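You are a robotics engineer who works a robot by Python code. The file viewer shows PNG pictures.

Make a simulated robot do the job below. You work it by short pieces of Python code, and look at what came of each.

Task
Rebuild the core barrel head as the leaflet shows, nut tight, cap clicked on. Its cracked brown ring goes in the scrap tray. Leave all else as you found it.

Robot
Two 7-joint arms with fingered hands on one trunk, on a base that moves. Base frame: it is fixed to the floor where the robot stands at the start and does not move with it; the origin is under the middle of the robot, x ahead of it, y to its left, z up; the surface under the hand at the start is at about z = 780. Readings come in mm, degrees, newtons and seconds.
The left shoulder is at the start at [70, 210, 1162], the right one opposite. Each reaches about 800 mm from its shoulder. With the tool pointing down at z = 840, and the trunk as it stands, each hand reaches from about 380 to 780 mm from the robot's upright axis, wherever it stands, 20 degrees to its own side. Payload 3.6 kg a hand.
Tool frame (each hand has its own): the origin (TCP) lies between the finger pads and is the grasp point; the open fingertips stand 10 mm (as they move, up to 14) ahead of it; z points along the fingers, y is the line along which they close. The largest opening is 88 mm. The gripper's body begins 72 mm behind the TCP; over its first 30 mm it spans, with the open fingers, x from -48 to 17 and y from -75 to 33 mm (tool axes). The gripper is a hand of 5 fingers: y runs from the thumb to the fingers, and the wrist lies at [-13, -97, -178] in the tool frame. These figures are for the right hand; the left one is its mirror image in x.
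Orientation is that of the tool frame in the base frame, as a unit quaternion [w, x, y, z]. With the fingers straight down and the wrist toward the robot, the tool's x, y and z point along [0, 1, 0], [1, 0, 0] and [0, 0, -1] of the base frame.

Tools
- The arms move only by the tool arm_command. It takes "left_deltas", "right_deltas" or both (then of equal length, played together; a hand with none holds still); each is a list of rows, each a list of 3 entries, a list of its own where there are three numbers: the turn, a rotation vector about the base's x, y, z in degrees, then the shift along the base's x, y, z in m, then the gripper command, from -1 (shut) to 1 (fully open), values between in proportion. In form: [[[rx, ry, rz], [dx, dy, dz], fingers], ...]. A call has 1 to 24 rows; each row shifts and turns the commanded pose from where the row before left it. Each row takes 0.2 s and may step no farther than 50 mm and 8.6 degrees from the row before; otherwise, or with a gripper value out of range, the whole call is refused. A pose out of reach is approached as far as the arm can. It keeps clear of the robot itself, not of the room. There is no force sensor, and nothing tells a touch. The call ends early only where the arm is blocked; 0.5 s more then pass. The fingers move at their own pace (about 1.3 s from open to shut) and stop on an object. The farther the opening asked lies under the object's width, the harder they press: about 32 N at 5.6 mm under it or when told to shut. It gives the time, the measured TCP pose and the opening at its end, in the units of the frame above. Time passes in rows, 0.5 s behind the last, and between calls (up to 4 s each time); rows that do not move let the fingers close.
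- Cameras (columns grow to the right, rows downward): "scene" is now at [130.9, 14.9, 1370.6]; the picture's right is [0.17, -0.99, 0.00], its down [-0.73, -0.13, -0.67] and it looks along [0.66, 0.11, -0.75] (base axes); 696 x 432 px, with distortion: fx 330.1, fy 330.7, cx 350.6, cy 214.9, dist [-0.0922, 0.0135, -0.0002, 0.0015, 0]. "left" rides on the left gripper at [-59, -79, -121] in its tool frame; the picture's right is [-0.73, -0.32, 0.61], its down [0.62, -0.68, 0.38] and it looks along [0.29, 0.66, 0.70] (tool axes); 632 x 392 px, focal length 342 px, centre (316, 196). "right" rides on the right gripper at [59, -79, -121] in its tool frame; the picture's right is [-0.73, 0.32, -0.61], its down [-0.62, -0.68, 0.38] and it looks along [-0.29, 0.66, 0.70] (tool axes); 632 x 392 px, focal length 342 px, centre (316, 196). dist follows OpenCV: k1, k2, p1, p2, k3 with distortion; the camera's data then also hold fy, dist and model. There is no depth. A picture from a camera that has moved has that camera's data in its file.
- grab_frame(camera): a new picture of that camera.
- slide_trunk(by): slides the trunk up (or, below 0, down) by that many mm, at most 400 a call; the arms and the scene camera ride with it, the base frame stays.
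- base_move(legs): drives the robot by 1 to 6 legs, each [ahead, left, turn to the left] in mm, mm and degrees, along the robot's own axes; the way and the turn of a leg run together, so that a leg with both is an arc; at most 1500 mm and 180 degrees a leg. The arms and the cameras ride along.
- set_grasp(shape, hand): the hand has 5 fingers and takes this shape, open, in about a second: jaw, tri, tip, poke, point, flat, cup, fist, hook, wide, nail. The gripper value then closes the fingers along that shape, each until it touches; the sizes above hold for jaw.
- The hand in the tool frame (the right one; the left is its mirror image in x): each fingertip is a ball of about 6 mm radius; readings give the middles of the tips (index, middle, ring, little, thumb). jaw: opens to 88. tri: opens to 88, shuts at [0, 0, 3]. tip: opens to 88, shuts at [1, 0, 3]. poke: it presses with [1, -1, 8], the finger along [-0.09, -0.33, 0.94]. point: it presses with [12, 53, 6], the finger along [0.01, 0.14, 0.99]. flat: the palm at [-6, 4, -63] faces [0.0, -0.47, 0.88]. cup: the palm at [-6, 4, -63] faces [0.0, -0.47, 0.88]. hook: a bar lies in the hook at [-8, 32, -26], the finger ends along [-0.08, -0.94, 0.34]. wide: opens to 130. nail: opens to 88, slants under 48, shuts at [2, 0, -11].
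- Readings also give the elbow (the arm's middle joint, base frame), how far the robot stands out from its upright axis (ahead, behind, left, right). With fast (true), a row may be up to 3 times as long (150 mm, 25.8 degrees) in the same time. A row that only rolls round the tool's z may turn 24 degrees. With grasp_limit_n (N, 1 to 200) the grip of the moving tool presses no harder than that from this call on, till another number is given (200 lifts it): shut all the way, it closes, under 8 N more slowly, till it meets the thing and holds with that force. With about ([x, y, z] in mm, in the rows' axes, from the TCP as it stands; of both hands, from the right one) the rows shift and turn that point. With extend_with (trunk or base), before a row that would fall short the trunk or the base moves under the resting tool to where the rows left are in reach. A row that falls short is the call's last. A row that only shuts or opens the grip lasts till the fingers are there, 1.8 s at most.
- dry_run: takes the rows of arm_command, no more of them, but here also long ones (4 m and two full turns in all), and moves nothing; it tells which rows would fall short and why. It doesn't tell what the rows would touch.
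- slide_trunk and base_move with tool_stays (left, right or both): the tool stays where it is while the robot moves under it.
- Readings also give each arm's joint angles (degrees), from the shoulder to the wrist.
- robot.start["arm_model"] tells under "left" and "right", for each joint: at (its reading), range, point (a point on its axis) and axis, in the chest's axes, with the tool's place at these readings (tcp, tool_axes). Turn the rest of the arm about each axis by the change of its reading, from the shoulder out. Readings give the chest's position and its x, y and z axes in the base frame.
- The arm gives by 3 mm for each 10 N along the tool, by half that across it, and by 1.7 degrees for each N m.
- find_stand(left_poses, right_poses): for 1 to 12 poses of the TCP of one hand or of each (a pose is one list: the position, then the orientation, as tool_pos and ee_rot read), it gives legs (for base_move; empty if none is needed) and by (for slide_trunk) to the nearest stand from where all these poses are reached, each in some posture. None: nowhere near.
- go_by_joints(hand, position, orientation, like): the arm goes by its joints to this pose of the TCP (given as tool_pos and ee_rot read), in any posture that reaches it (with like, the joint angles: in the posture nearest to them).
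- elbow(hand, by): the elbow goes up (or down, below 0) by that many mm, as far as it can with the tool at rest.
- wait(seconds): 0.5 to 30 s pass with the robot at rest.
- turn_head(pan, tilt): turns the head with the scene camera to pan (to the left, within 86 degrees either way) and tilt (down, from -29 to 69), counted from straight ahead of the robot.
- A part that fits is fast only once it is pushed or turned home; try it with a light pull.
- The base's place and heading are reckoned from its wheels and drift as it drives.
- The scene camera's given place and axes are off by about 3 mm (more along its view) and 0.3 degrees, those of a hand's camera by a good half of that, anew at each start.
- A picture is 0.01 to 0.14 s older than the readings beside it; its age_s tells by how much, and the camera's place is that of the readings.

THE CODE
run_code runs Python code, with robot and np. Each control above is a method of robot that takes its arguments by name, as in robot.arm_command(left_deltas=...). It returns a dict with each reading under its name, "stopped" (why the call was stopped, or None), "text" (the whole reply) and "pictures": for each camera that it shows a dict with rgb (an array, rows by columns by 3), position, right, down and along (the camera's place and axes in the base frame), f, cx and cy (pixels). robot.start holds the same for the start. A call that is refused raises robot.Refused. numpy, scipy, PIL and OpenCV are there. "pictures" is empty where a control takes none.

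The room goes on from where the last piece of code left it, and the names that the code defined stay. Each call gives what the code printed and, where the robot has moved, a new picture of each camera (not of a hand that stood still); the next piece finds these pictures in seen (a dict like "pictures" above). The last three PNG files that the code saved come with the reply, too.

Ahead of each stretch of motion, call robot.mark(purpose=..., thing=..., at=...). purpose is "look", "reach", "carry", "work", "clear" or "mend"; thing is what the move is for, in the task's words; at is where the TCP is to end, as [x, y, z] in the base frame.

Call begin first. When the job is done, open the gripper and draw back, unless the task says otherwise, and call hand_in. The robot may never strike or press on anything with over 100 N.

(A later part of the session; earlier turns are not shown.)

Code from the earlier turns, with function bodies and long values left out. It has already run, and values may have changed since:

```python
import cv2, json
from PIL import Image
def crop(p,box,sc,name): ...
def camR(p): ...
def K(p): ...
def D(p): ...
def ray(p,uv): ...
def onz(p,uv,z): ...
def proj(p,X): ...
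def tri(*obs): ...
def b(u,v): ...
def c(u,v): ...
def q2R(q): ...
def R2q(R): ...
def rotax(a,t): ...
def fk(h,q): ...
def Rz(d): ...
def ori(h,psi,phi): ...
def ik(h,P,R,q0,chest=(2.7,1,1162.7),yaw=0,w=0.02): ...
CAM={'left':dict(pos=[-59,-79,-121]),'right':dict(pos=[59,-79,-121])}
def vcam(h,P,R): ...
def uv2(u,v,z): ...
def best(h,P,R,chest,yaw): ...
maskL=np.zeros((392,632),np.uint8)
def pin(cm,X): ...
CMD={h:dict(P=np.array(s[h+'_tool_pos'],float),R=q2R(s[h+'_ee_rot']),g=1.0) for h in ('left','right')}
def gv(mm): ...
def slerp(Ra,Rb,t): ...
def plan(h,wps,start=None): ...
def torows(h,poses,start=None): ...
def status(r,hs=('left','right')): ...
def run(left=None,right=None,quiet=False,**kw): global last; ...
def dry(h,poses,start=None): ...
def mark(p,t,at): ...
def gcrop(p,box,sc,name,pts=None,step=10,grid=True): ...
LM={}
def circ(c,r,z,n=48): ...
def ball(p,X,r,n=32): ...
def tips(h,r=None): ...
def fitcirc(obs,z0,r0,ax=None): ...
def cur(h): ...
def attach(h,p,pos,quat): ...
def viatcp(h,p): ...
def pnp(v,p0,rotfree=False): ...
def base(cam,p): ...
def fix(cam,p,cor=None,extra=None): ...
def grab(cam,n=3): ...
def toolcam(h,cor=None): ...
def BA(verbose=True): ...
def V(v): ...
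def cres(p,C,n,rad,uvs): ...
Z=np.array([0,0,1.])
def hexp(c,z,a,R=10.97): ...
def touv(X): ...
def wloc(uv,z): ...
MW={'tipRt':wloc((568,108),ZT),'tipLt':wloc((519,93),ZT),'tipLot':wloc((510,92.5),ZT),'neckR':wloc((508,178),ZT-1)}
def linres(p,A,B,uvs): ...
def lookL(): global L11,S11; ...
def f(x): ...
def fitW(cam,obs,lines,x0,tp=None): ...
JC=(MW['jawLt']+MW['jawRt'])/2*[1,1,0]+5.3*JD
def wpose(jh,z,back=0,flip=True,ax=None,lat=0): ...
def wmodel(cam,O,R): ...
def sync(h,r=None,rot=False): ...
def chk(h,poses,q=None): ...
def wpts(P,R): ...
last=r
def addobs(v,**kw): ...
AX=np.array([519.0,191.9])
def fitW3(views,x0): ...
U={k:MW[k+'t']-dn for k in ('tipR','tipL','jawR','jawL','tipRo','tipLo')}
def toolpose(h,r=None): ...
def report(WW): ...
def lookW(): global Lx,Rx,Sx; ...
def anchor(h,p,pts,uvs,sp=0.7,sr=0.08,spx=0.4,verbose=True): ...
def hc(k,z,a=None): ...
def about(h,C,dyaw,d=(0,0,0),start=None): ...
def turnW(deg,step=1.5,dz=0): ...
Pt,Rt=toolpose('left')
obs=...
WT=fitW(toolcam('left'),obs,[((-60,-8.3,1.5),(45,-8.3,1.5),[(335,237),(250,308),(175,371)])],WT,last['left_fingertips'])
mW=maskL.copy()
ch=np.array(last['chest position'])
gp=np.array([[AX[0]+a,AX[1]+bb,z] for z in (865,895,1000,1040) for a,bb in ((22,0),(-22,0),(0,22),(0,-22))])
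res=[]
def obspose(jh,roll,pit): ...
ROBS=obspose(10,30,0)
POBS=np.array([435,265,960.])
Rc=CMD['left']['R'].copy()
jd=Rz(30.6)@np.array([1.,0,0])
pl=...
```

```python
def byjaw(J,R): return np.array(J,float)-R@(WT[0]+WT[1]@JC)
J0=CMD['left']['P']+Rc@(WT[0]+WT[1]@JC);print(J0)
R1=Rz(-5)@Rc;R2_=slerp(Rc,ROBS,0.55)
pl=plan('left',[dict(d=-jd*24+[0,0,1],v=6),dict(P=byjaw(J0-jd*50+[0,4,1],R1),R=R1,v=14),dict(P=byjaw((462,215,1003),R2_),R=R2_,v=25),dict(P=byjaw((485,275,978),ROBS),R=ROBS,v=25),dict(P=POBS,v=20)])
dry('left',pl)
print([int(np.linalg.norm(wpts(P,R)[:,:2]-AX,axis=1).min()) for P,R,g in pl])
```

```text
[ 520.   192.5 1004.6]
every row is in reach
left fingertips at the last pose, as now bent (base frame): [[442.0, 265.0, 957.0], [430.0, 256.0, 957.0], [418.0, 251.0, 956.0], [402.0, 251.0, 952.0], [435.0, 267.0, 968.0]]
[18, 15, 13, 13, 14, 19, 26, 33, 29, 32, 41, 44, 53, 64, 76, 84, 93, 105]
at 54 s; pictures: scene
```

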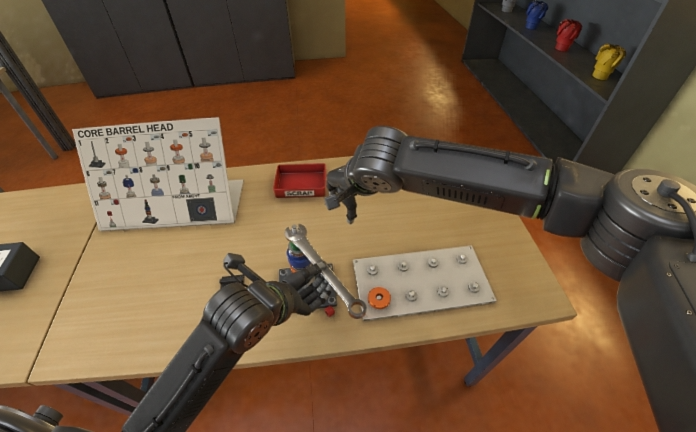

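```python
mark('clear','nut',POBS)
r=run(left=pl);print(r['left_fingertips'])
L16=grab('left');R16=grab('right')
gcrop(R16,(110,100,200,190),10,'a.png',step=5);gcrop(L16,(270,80,560,370),4.5,'b.png')
```

```text
t=58.3 left pos [435.7 265.4 961.8] err [0.7 0.4 1.8] rot err [-0.2 -0.3 -0.1] open 0.3 q [-18.4  32.4   8.8  95.9 112.9 -54.6  85. ]
[[-6.3, 5.4, 2.7], [8.8, 3.8, 3.1], [22.8, 2.3, -0.1], [35.3, 3.1, -10.1], [-1.4, -6.7, 1.9]]
at 58 s; pictures: scene, left, a.png, b.png
```

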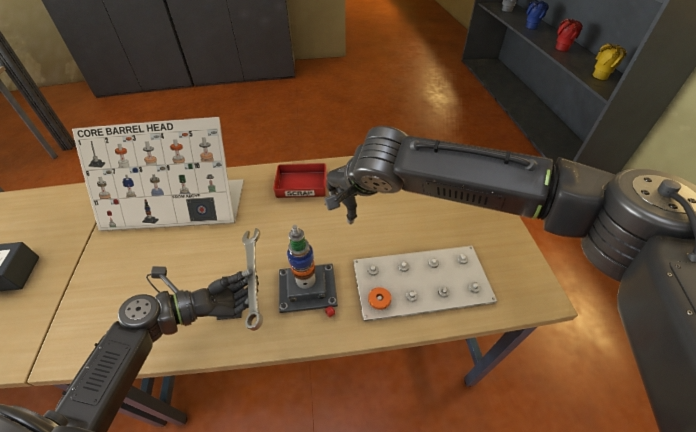

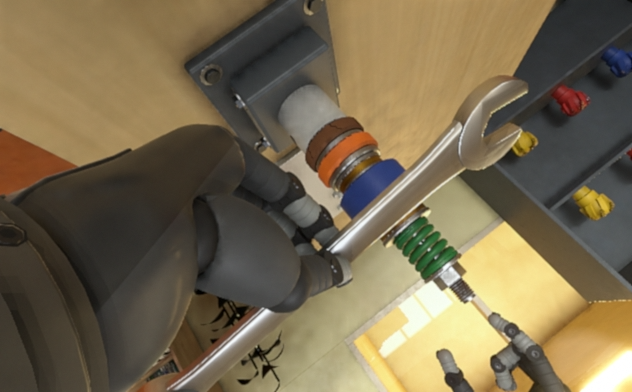

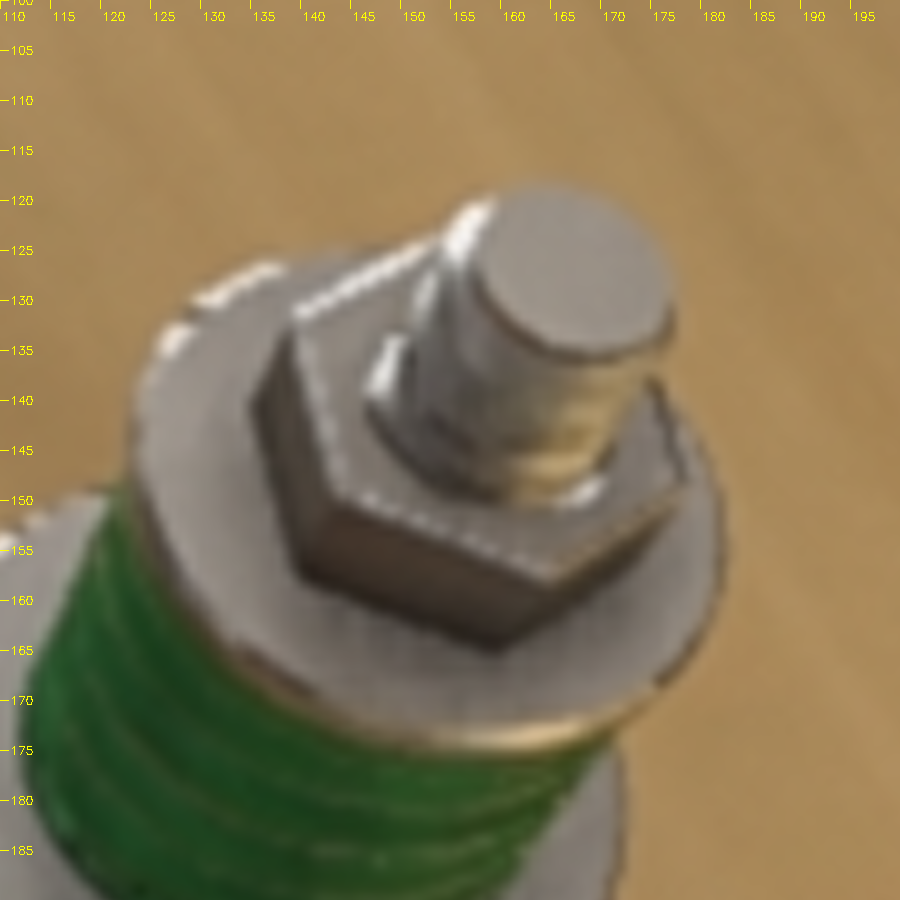

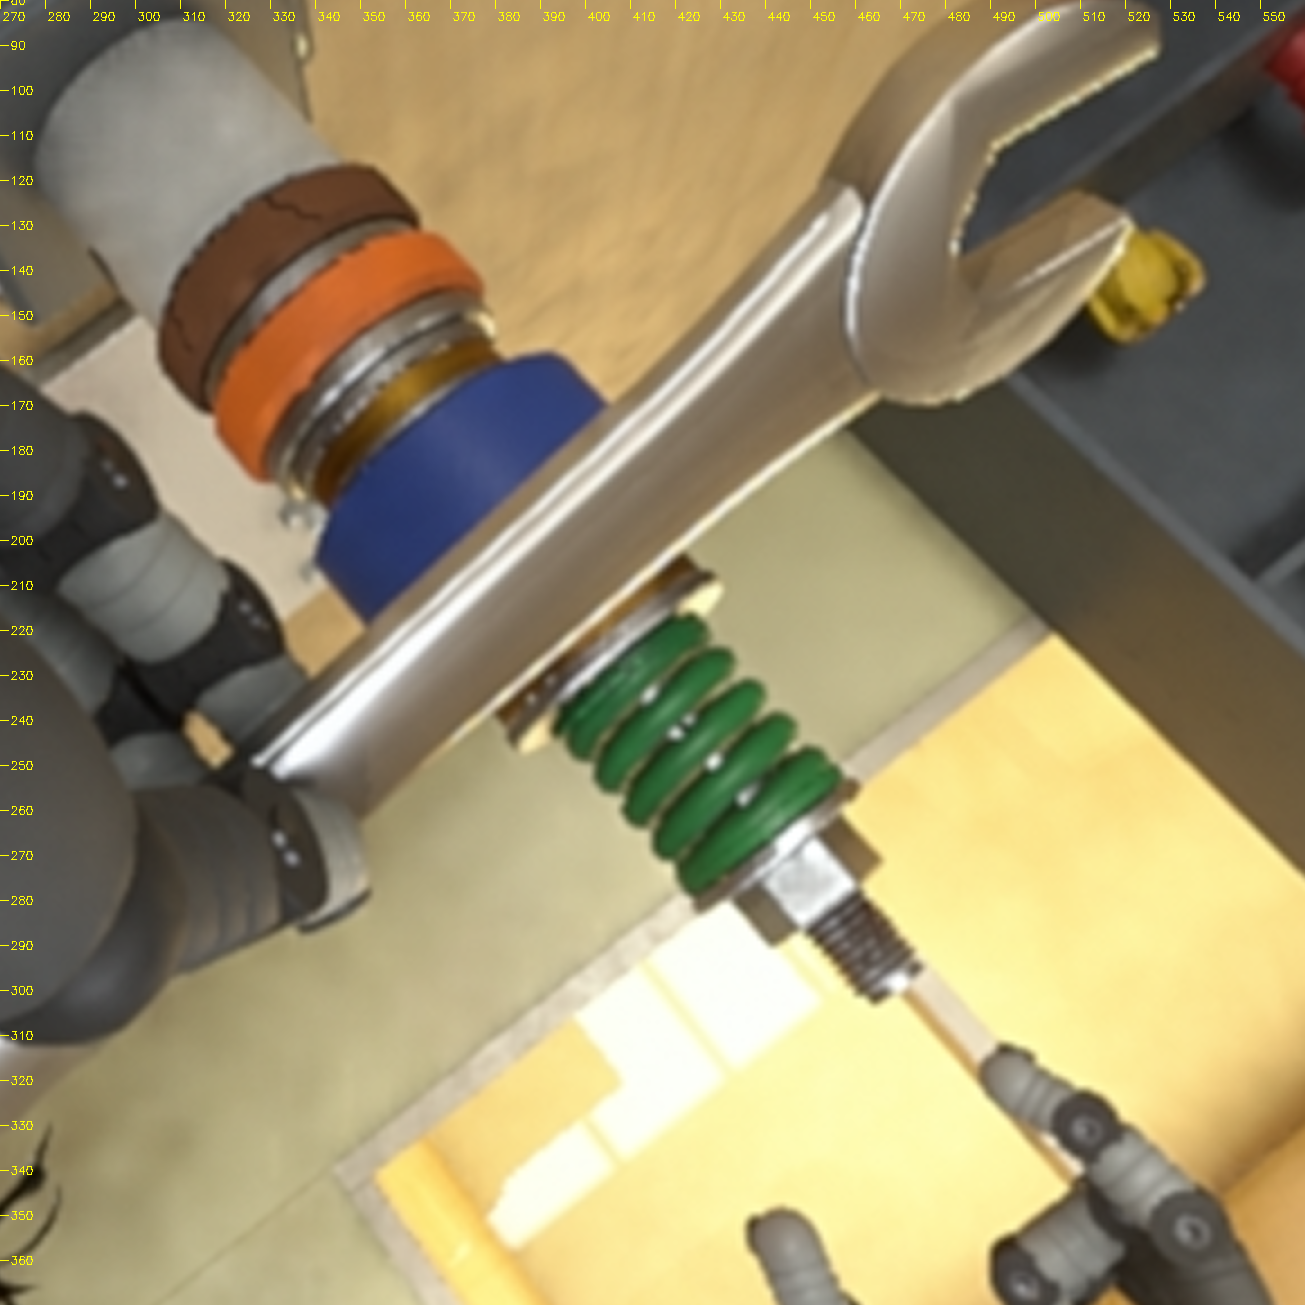

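```python
def side(cam,rgb,z0,z1,half=45,sc=7,ax=None,name=None,pts=None):
    ax=AX if ax is None else np.array(ax)
    d=ax-cam['position'][:2];d/=np.linalg.norm(d);rt=np.array([d[1],-d[0],0])
    xs=np.arange(-half,half,1/sc);zs=np.arange(z1,z0,-1/sc)
    Xg,Zg=np.meshgrid(xs,zs);P=np.array([*ax,0])+Xg[...,None]*rt+Zg[...,None]*Z
    cc=(P.reshape(-1,3)-cam['position'])@camR(cam).T
    if 'dist' in cam: uv=proj(cam,P.reshape(-1,3))
    else: uv=cc[:,:2]/cc[:,2:]*cam['f']+[cam['cx'],cam['cy']]
    uv=uv.reshape(*Xg.shape,2).astype(np.float32)
    im=cv2.remap(rgb,uv[...,0],uv[...,1],cv2.INTER_CUBIC)
    for z in range(int(np.ceil(z0/5))*5,int(z1),5):
        y=int((z1-z)*sc);cv2.line(im,(0,y),(14 if z%10==0 else 7,y),(0,255,255),1);cv2.line(im,(im.shape[1]-10,y),(im.shape[1],y),(0,255,255),1)
        if z%10==0: cv2.putText(im,str(z),(16,y+4),0,0.4,(0,255,255),1)
    for x in range(-int(half//5)*5,int(half),5):
        u=int((x+half)*sc);cv2.line(im,(u,0),(u,14 if x%10==0 else 7),(0,255,255),1);cv2.line(im,(u,im.shape[0]-8),(u,im.shape[0]),(0,255,255),1)
        if x%10==0: cv2.putText(im,str(x),(u-8,26),0,0.4,(0,255,255),1)
    if pts is not None:
        for X in np.vstack(pts):
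            o=cam['position'];dd=X-o;t=((ax-o[:2])@d)/(dd[:2]@d);Y=o+dd*t
            cv2.circle(im,(int(round(((Y-[*ax,0])@rt+half)*sc)),int(round((z1-Y[2])*sc))),1,(0,255,0),-1)
    if name: Image.fromarray(im).save(name)
    return im
gcrop(L16,(180,0,340,160),6,'c.png')
cl=anchor('left',L16,[LM['boltFL'],LM['boltBL'],LM['stip']],[(211.3,75),(314.5,5),(469.5,299.3)]);print(cl['position'])
Image.fromarray(np.hstack([side(cl,L16['rgb'],830,940,40,10),side(cl,L16['rgb'],930,1040,40,10)])).save('a.png')
```

```text
anchor left [-1.33, -0.69, -0.88, -0.03, 0.06, 0.13] res px [0.0, -0.1, -0.9, 0.0, 0.3, -0.0]
[391.4 416.5 991.9]
at 58 s; pictures: c.png, a.png
```

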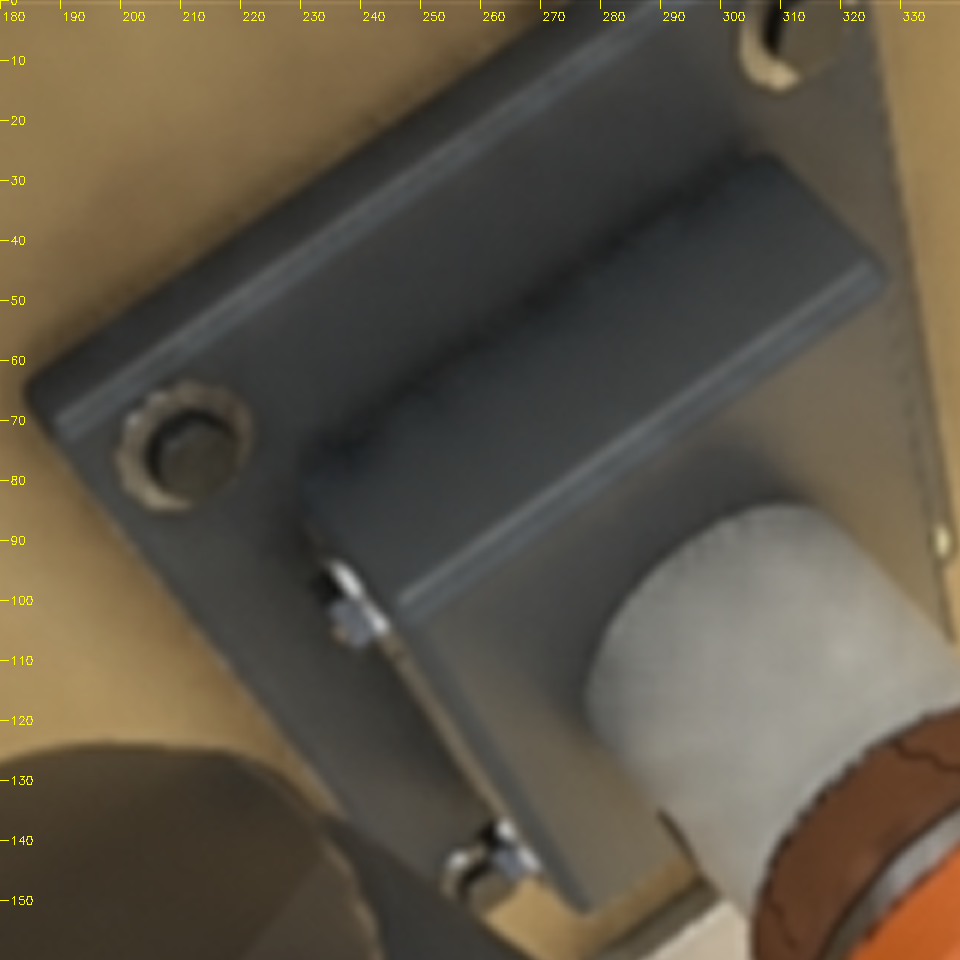

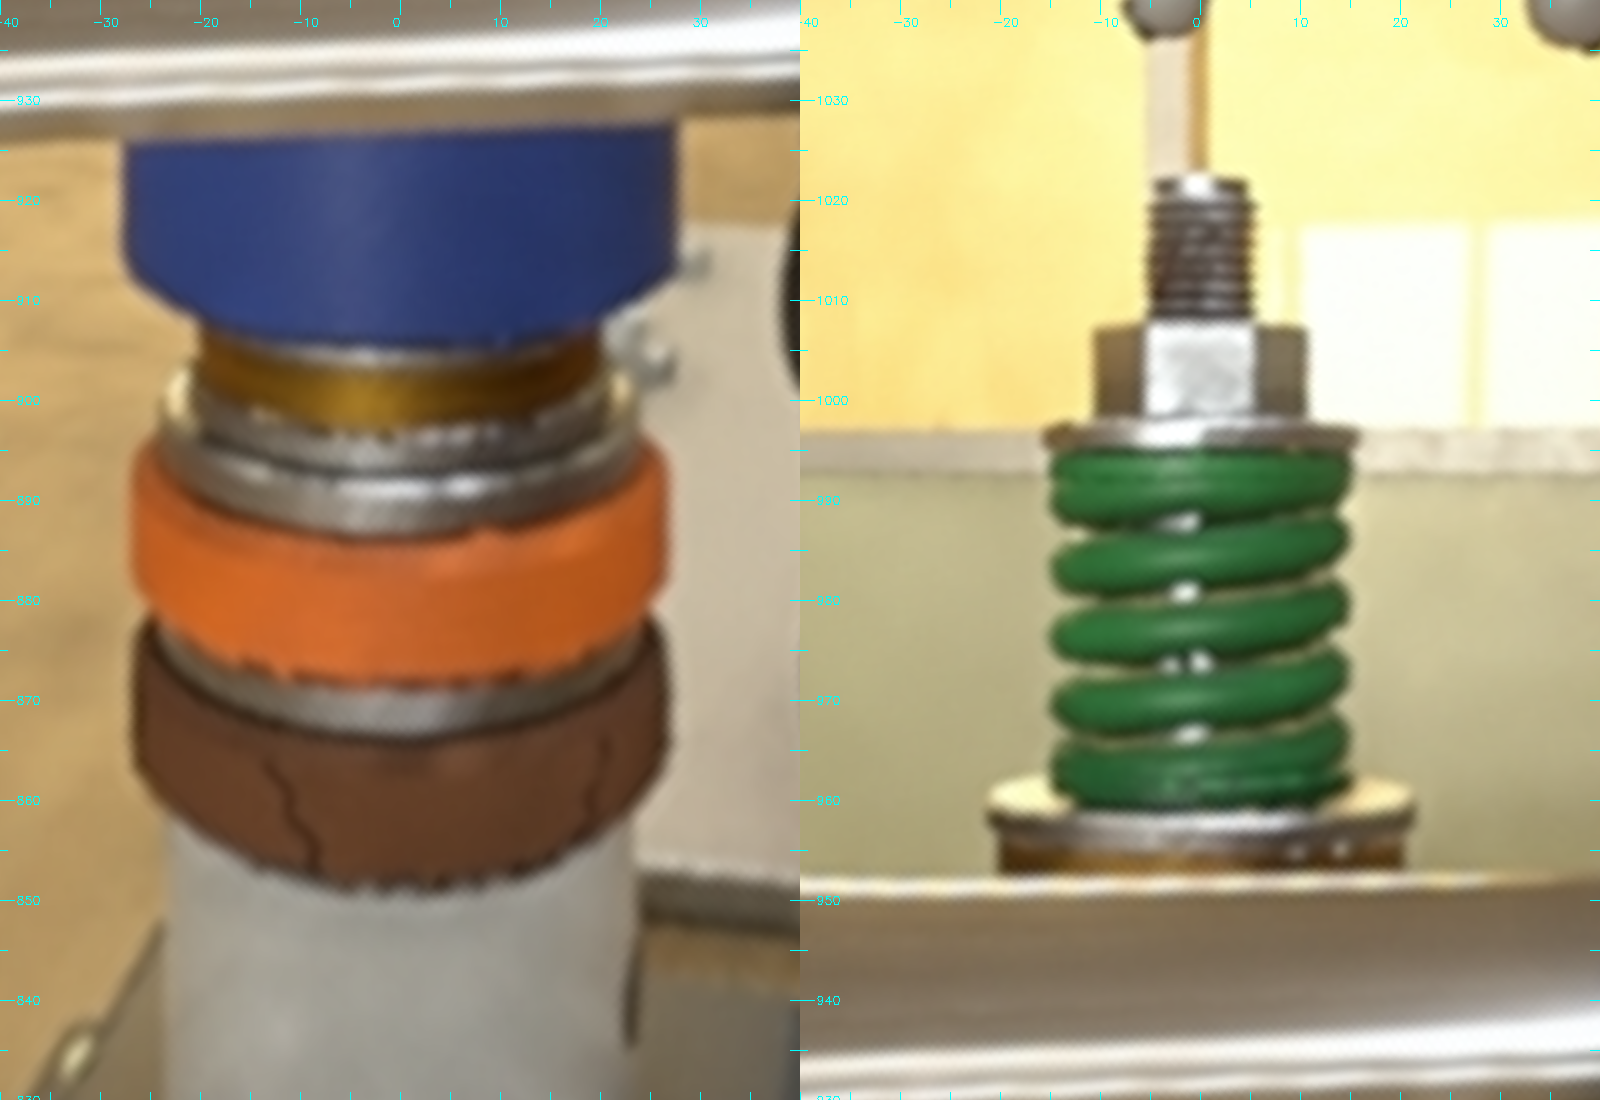

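```python
cr=anchor('right',R16,[LM['stip'],LM['boltFR'],LM['boltBR']],[(167.1,127),(78.3,328),(171,270.8)])
def hexang(cam,uvs,z):
    A=[np.degrees(np.arctan2(*(onz(cam,u,z)[:2]-AX)[::-1])) for u in uvs];print([round(a%60,1) for a in A],[round(float(np.linalg.norm(onz(cam,u,z)[:2]-AX)),1) for u in uvs])
hexang(cr,[(139,131),(143.5,149.5),(164.5,158),(178.7,148)],1008)
sync('right')
for a,b_ in ((88.8,208.8),(80,200),(75,195)):
    pr=plan('right',[dict(P=(*AX,1040),R=ori('right',a,0),w=24,v=60),dict(P=(*AX,1008)),dict(R=ori('right',b_,0),w=10)])
    print(a,b_,len(pr));dry('right',pr)
```

```text
anchor right [-0.39, 0.24, -0.62, 0.05, 0.07, -0.01] res px [0.1, -0.0, -0.3, 0.0, 0.1, 0.1]
[np.float64(28.0), np.float64(29.1), np.float64(29.4), np.float64(31.6)] [11.0, 11.0, 10.9, 10.6]
88.8 208.8 15
right hand would fall short: row 15 (row 15: joint 2 at its end (1 is at the shoulder); short by 1.0 mm and 4.0 degrees; the last pose is in reach with the trunk moved by -50.0 mm; with extend_with the robot looks for a place from which the rows are in reach)
right fingertips at the last pose, as now bent (base frame): [[505.0, 213.0, 1004.0], [526.0, 191.0, 1048.0], [539.0, 194.0, 1055.0], [548.0, 198.0, 1060.0], [532.0, 164.0, 1005.0]]
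80 200 16
every row is in reach
right fingertips at the last pose, as now bent (base frame): [[509.0, 215.0, 1004.0], [526.0, 190.0, 1048.0], [540.0, 191.0, 1055.0], [549.0, 194.0, 1060.0], [528.0, 163.0, 1005.0]]
75 195 16
every row is in reach
right fingertips at the last pose, as now bent (base frame): [[511.0, 216.0, 1004.0], [526.0, 189.0, 1048.0], [540.0, 189.0, 1055.0], [550.0, 191.0, 1060.0], [525.0, 162.0, 1005.0]]
at 58 s; pictures: scene
```

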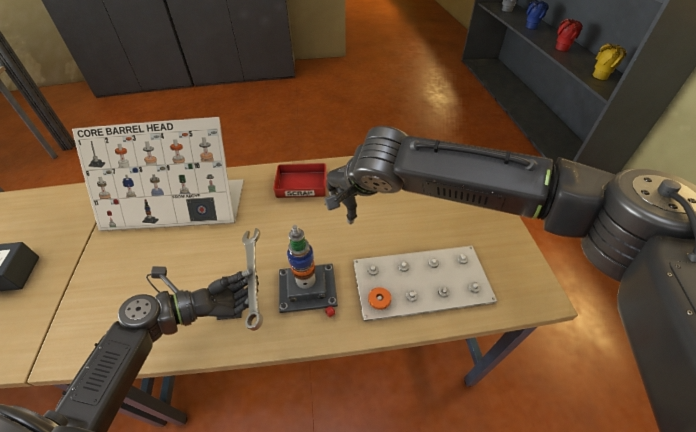

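```python
HEX=29.3;NUTTURN=71.0
sync('right')
Rn=ori('right',HEX+60,0)
mark('reach','nut',(*AX,1009.5))
r=run(right=plan('right',[dict(P=(522,175,1048),R=ori('right',100,0),g=gv(36),v=30),dict(P=(*AX,1032),R=Rn,v=20),dict(P=(*AX,1009.5),v=8)]));print(r['right_fingertips'])
def lookN(z0=975,z1=1055):
    global Lx,Rx,clx
    Lx=grab('left');Rx=grab('right');clx=fix('left',Lx,extra=LEX)
    a=side(clx,Lx['rgb'],z0,z1,45,9);b_=gcrop(Rx,(240,190,370,340),a.shape[0]/150,None)
    Image.fromarray(np.hstack([a,b_[:a.shape[0]]]) if b_.shape[0]>=a.shape[0] else np.hstack([a[:b_.shape[0]],b_])).save('a.png')
LEX=np.array([-1.33,-0.69,-0.88,-0.03,0.06,0.13])
lookN();print(tips('right')[[0,4]])
```

```text
t=61.4 right pos [ 518.7  189.8 1009.2] err [-0.3 -2.1 -0.3] rot err [0.  0.  0.1] open 34.5 q [ 77.8 -14.7 -97.8  66.2  43.2 -78.6  90. ]
[[-0.3, 24.3, 4.1], [-8.1, -3.7, -38.8], [-21.1, -7.6, -46.1], [-29.6, -6.2, -52.6], [-0.7, -24.2, 3.4]]
[[ 543.   189.2 1005.1]
 [ 494.5  189.4 1005.8]]
at 61 s; pictures: scene, right, a.png
```

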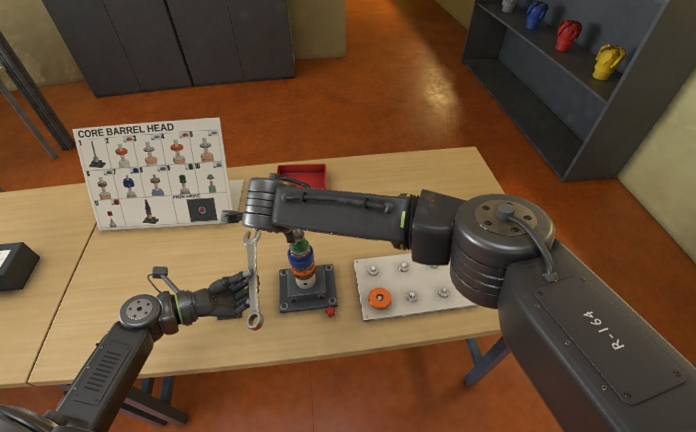

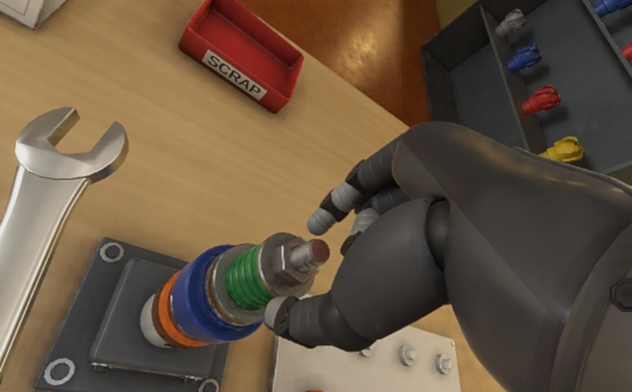

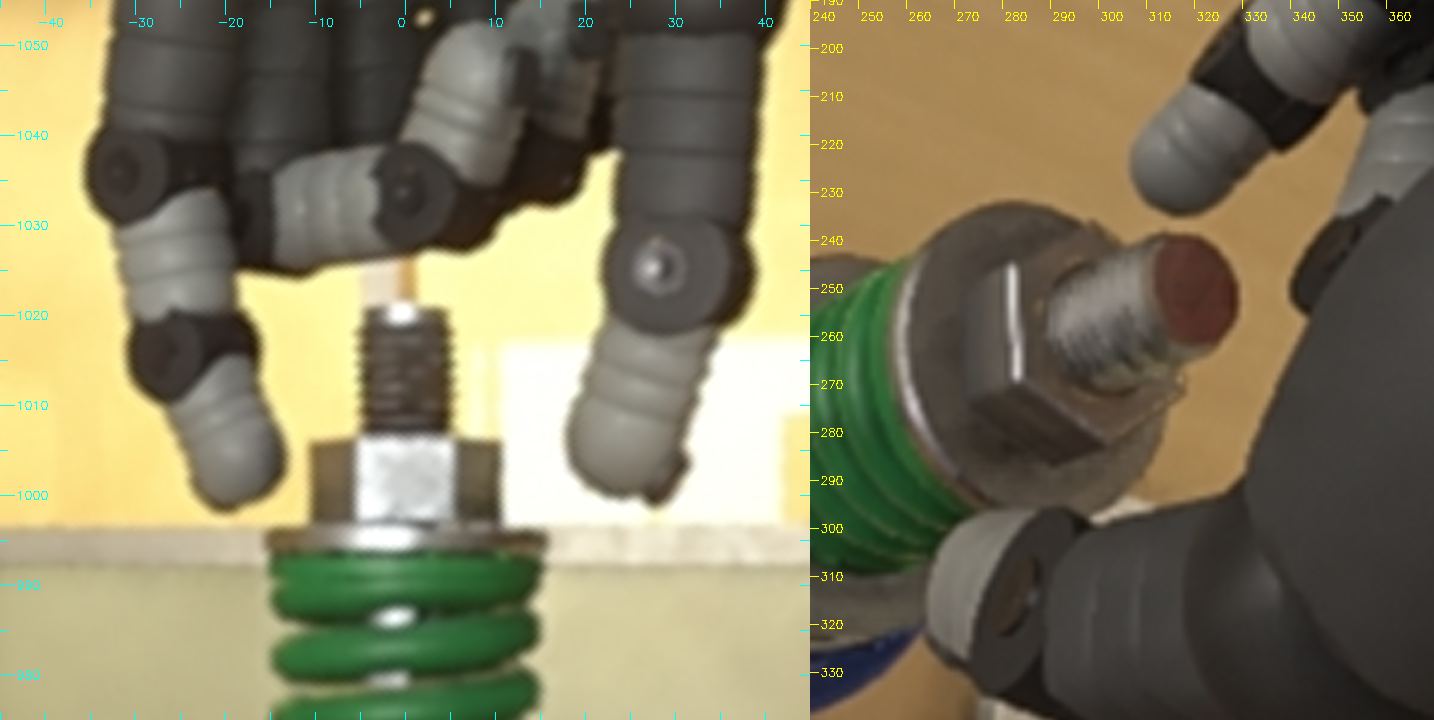

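```python
sync('right')
r=run(right=plan('right',[dict(P=(*AX,1009.3),g=gv(26))]),quiet=True,grasp_limit_n=14)
mark('work','nut',(*AX,1011))
r=run(right=plan('right',[dict(g=-1)]));print(r['right_fingertips'])
pr=plan('right',[dict(R=ori('right',198,0),d=(0,0,1.5),w=14)])
r=run(right=pr);print(r['right_fingertips'])
NUTTURN+=198-89.3
lookN()
```

```text
t=63.7 right pos [ 519.4  192.2 1010.2] err [0.4 0.3 0.9] rot err [0.  0.  0.1] open 18.0 q [ 77.8 -15.2 -97.7  65.4  43.3 -78.6  89.8]
[[2.6, 14.5, 2.9], [-6.5, -3.2, -46.0], [-20.6, -5.5, -51.0], [-30.7, -6.9, -56.3], [-0.5, -12.3, 2.3]]
t=66.0 right pos [ 519.5  192.3 1015.1] err [0.5 0.4 4.3] rot err [ 0.6  0.3 -0.5] open 15.7 q [ 74.8 -16.1 -82.4  32.7 106.8 -66.6 -68. ]
[[2.8, 8.9, 2.0], [-7.2, -1.4, -49.2], [-20.6, -4.6, -54.5], [-31.0, -5.0, -59.1], [1.8, -10.0, 1.2]]
at 66 s; pictures: scene, right, a.png
```

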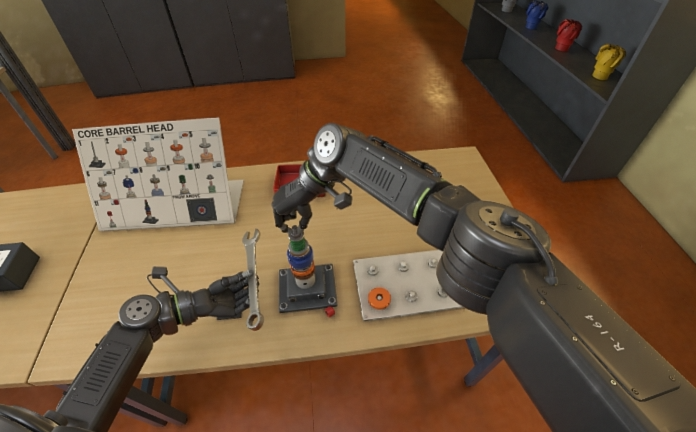

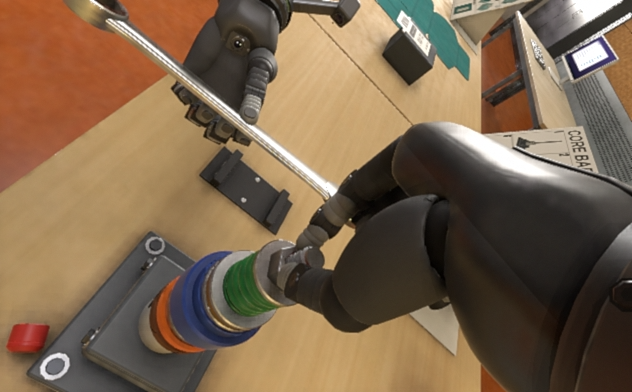

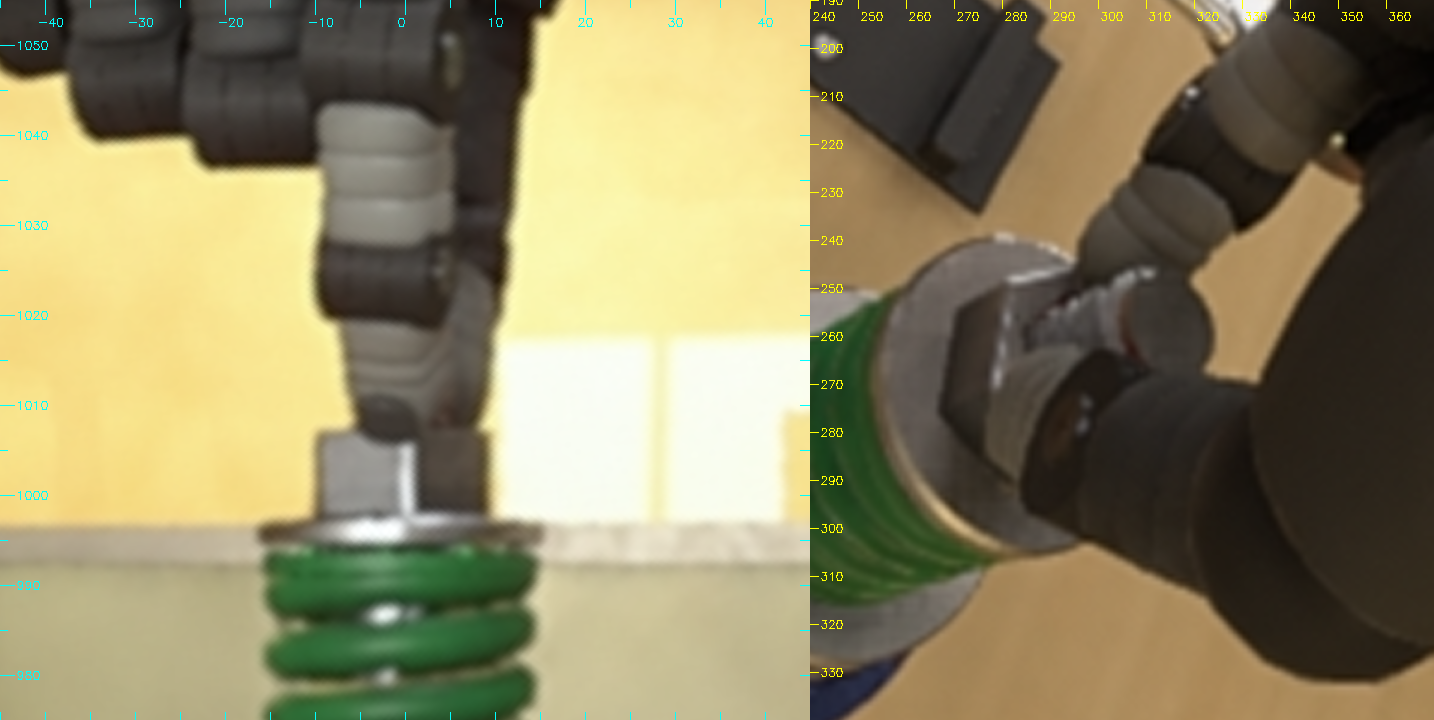

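```python
NUTTURN=71+91
r=run(right=plan('right',[dict(g=gv(30),n=2)]))
sync('right')
pr=plan('right',[dict(P=(*AX,1011),R=ori('right',120.5,0),w=16),dict(P=(*AX,1009),g=gv(25))])
r=run(right=pr);print(r['right_fingertips'])
lookN()
```

```text
t=67.7 right pos [ 517.9  192.4 1011.5] err [-1.1  0.5  0.7] rot err [ 0.1  0.2 -0.2] open 30.7 q [ 74.6 -16.1 -82.5  32.9 106.4 -66.8 -68. ]
t=69.4 right pos [ 519.3  190.2 1008.4] err [ 0.3 -1.7 -0.6] rot err [ 0.2  0.  -0.1] open 23.4 q [ 75.   -5.4 -92.2  73.8  44.9 -62.8  58.7]
[[0.4, 17.7, 4.3], [-6.7, -3.2, -40.6], [-20.7, -6.0, -47.5], [-30.4, -7.1, -51.4], [-0.4, -18.2, 1.9]]
at 69 s; pictures: scene, right, a.png
```

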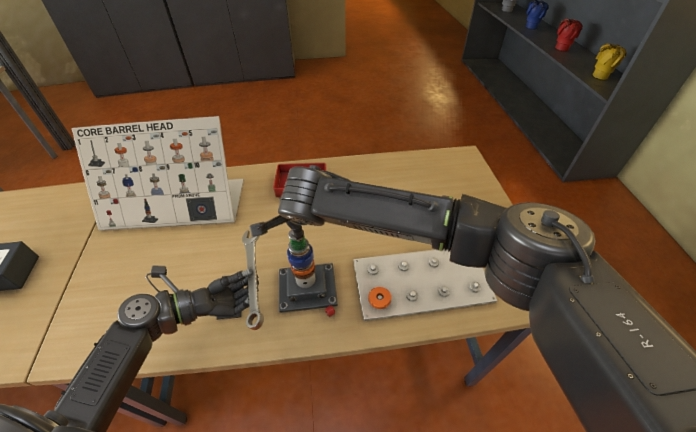

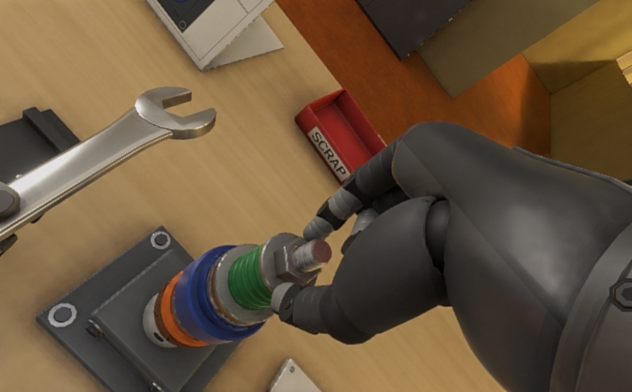

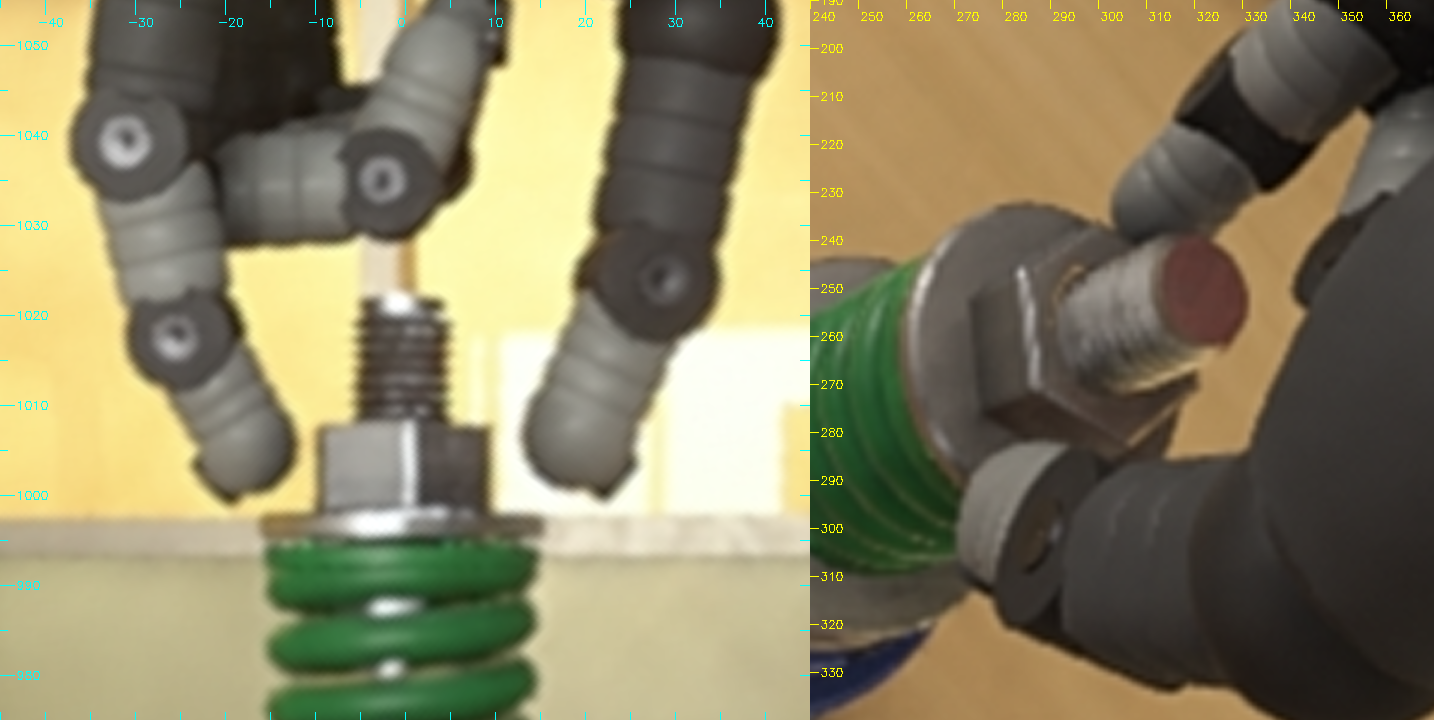

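```python
sync('right')
r=run(right=plan('right',[dict(P=(*AX,1005.6))]),quiet=True,grasp_limit_n=8)
r=run(right=plan('right',[dict(g=-1)]));print(r['right_fingertips'])
pr=plan('right',[dict(R=ori('right',195,0),d=(0,0,0.3),w=13)])
r=run(right=pr);print(r['right_fingertips'])
lookN()
```

```text
t=71.2 right pos [ 518.4  193.8 1007.5] err [-0.6  1.9  1.9] rot err [ 0.1 -0.1 -0.1] open 15.7 q [ 74.8  -6.  -92.3  72.9  44.7 -62.4  58.5]
[[-0.2, 13.7, 3.9], [-7.2, -3.4, -42.1], [-21.1, -5.9, -47.9], [-29.5, -6.8, -53.8], [-0.2, -15.2, 1.8]]
t=73.0 right pos [ 518.2  193.8 1007.6] err [-0.8  1.9  1.7] rot err [-0.   0.1 -0.2] open 15.7 q [ 73.4 -14.9 -80.1  35.9 102.  -65.4 -63.3]
[[0.4, 13.2, 2.9], [-7.2, -1.7, -48.9], [-21.4, -4.0, -53.9], [-30.7, -4.7, -58.9], [3.3, -15.1, 1.7]]
at 73 s; pictures: scene, right, a.png
```

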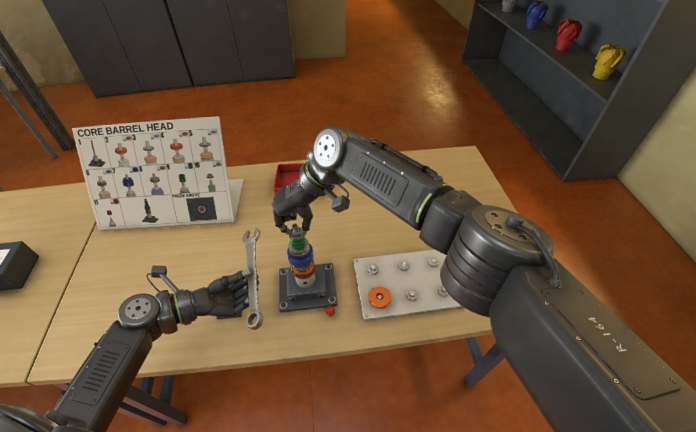

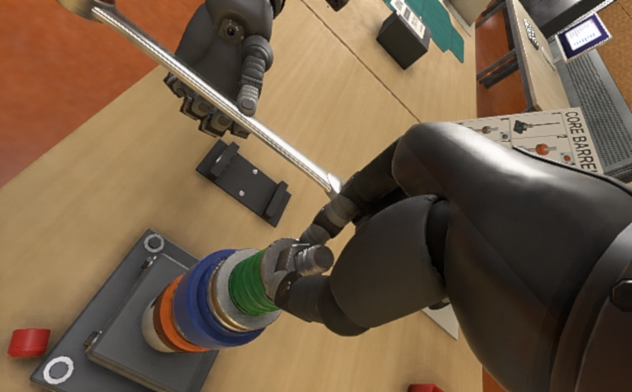

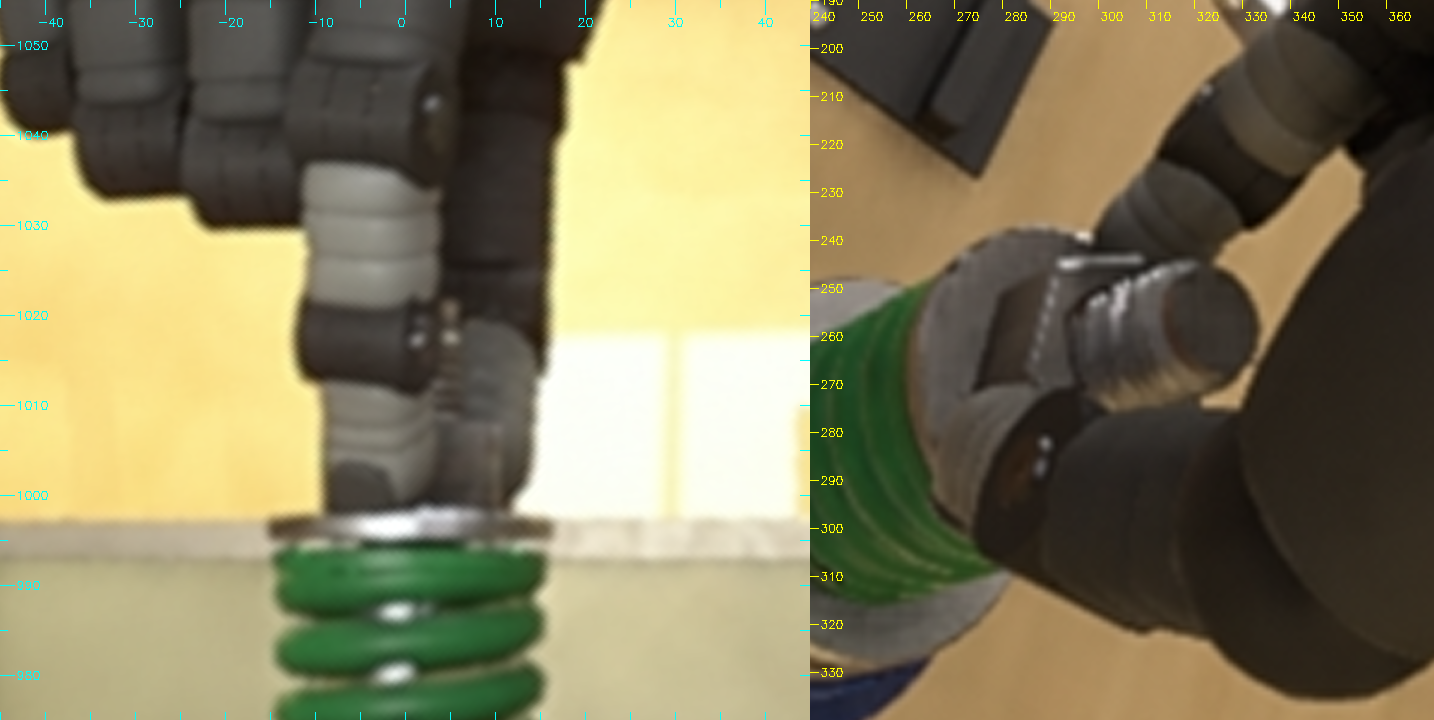

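```python
def nutang(p,uvs,tipuv,ztop):
    c=anchor('right',p,[LM['stip']],[tipuv],verbose=False);hexang(c,uvs,ztop)
nutang(Rx,[(292,244.5),(287,270)],(323.5,257.5),1009)
```

```text
[np.float64(50.6), np.float64(0.9)] [10.8, 10.0]
at 73 s; pictures: none, as the robot has not moved
```

```python
NUTTURN=215
def stroke(z,a=75,b_=195,F=11,lift=0,dz=0.6,quiet=False):
    CMD['right']['P']=CMD['right']['P']
    run(right=plan('right',[dict(g=gv(30))]),quiet=True,grasp_limit_n=F)
    mid=(a+b_)/2
    pr=plan('right',[dict(P=(*AX,z+3.5),R=ori('right',mid+(b_-a)*.2,0),w=20),dict(R=ori('right',a+(b_-a)*.07,0),w=20),dict(P=(*AX,z+2),R=ori('right',a,0),g=gv(24)),dict(P=(*AX,z))])
    r=run(right=pr,quiet=True)
    r=run(right=plan('right',[dict(g=-1)]),quiet=quiet)
    if not quiet: print(r['right_fingertips'][0],r['right_fingertips'][4])
    wp=[dict(R=ori('right',b_,0),d=(0,0,dz),w=14)]
    if lift: wp.append(dict(d=(0,0,lift),v=2))
    r=run(right=plan('right',wp));print(r['right_fingertips'][0],r['right_fingertips'][4])
    return r
CMD['right']['P']=CMD['right']['P']+[-0.4,1.0,0]
r=stroke(1006.6,lift=3.5);lookN()
```

```text
Traceback (most recent call last):
  File "code74", line 16, in <module>
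    r=stroke(1006.6,lift=3.5);lookN()
  File "code74", line 8, in stroke
    r=run(right=pr,quiet=True)
  File "code6", line 34, in run
    r=robot.arm_command(**args,**kw);last=r
Refused: row 1 steps farther than a row can; nothing moved
at 74 s; pictures: scene, right
```

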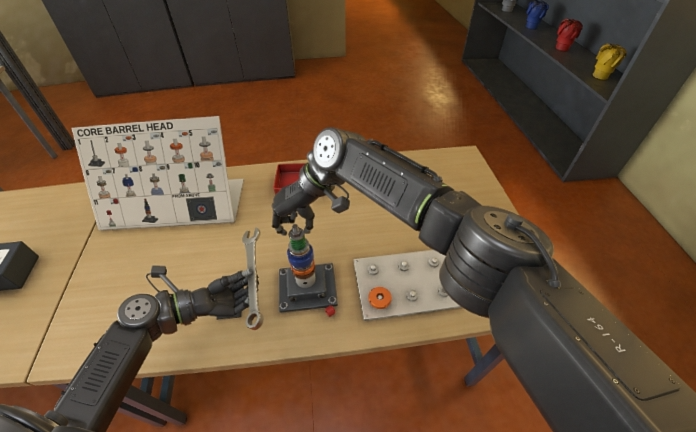

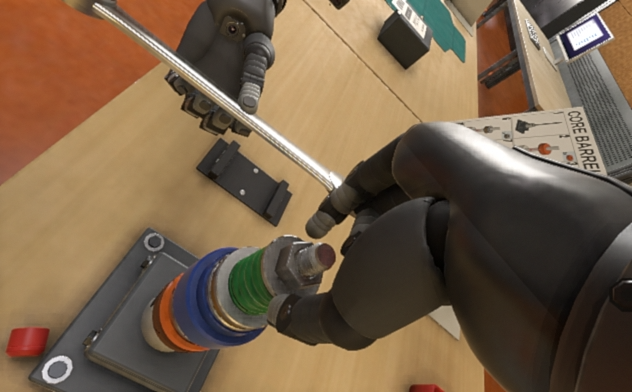

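```python
def stroke(z,a=75,b_=195,F=11,lift=0,dz=0.6,opened=False,ax=None):
    ax=AX if ax is None else ax
    if not opened: run(right=plan('right',[dict(g=gv(30))]),quiet=True,grasp_limit_n=F)
    pr=plan('right',[dict(P=(*ax,z+3)),dict(R=ori('right',a,0),w=20),dict(P=(*ax,z+1.5),g=gv(24)),dict(P=(*ax,z))])
    r=run(right=pr,quiet=True,grasp_limit_n=F)
    r=run(right=plan('right',[dict(g=-1)]));print(r['right_fingertips'][0],r['right_fingertips'][4])
    wp=[dict(R=ori('right',b_,0),d=(0,0,dz),w=14)]
    if lift: wp.append(dict(d=(0,0,lift),v=2))
    r=run(right=plan('right',wp));print(r['right_fingertips'][0],r['right_fingertips'][4])
    return r
r=stroke(1006.6,lift=3,opened=True);lookN()
```

```text
t=78.0 right pos [ 519.5  191.6 1008. ] err [ 0.5 -0.3  1.4] rot err [ 0.1 -0.1 -0.4] open 18.4 q [  82.6  -22.2 -106.1   56.6   54.   -81.   102.8]
[1.0, 13.9, 2.6] [1.0, -13.5, 2.4]
t=80.8 right pos [ 517.5  192.6 1009.1] err [-1.5  0.7 -1.1] rot err [0.1 0.4 0.1] open 16.4 q [ 74.2 -14.7 -82.7  35.8 105.2 -64.7 -63.8]
[2.1, 11.4, 2.7] [4.4, -13.5, 2.3]
at 81 s; pictures: scene, right, a.png
```

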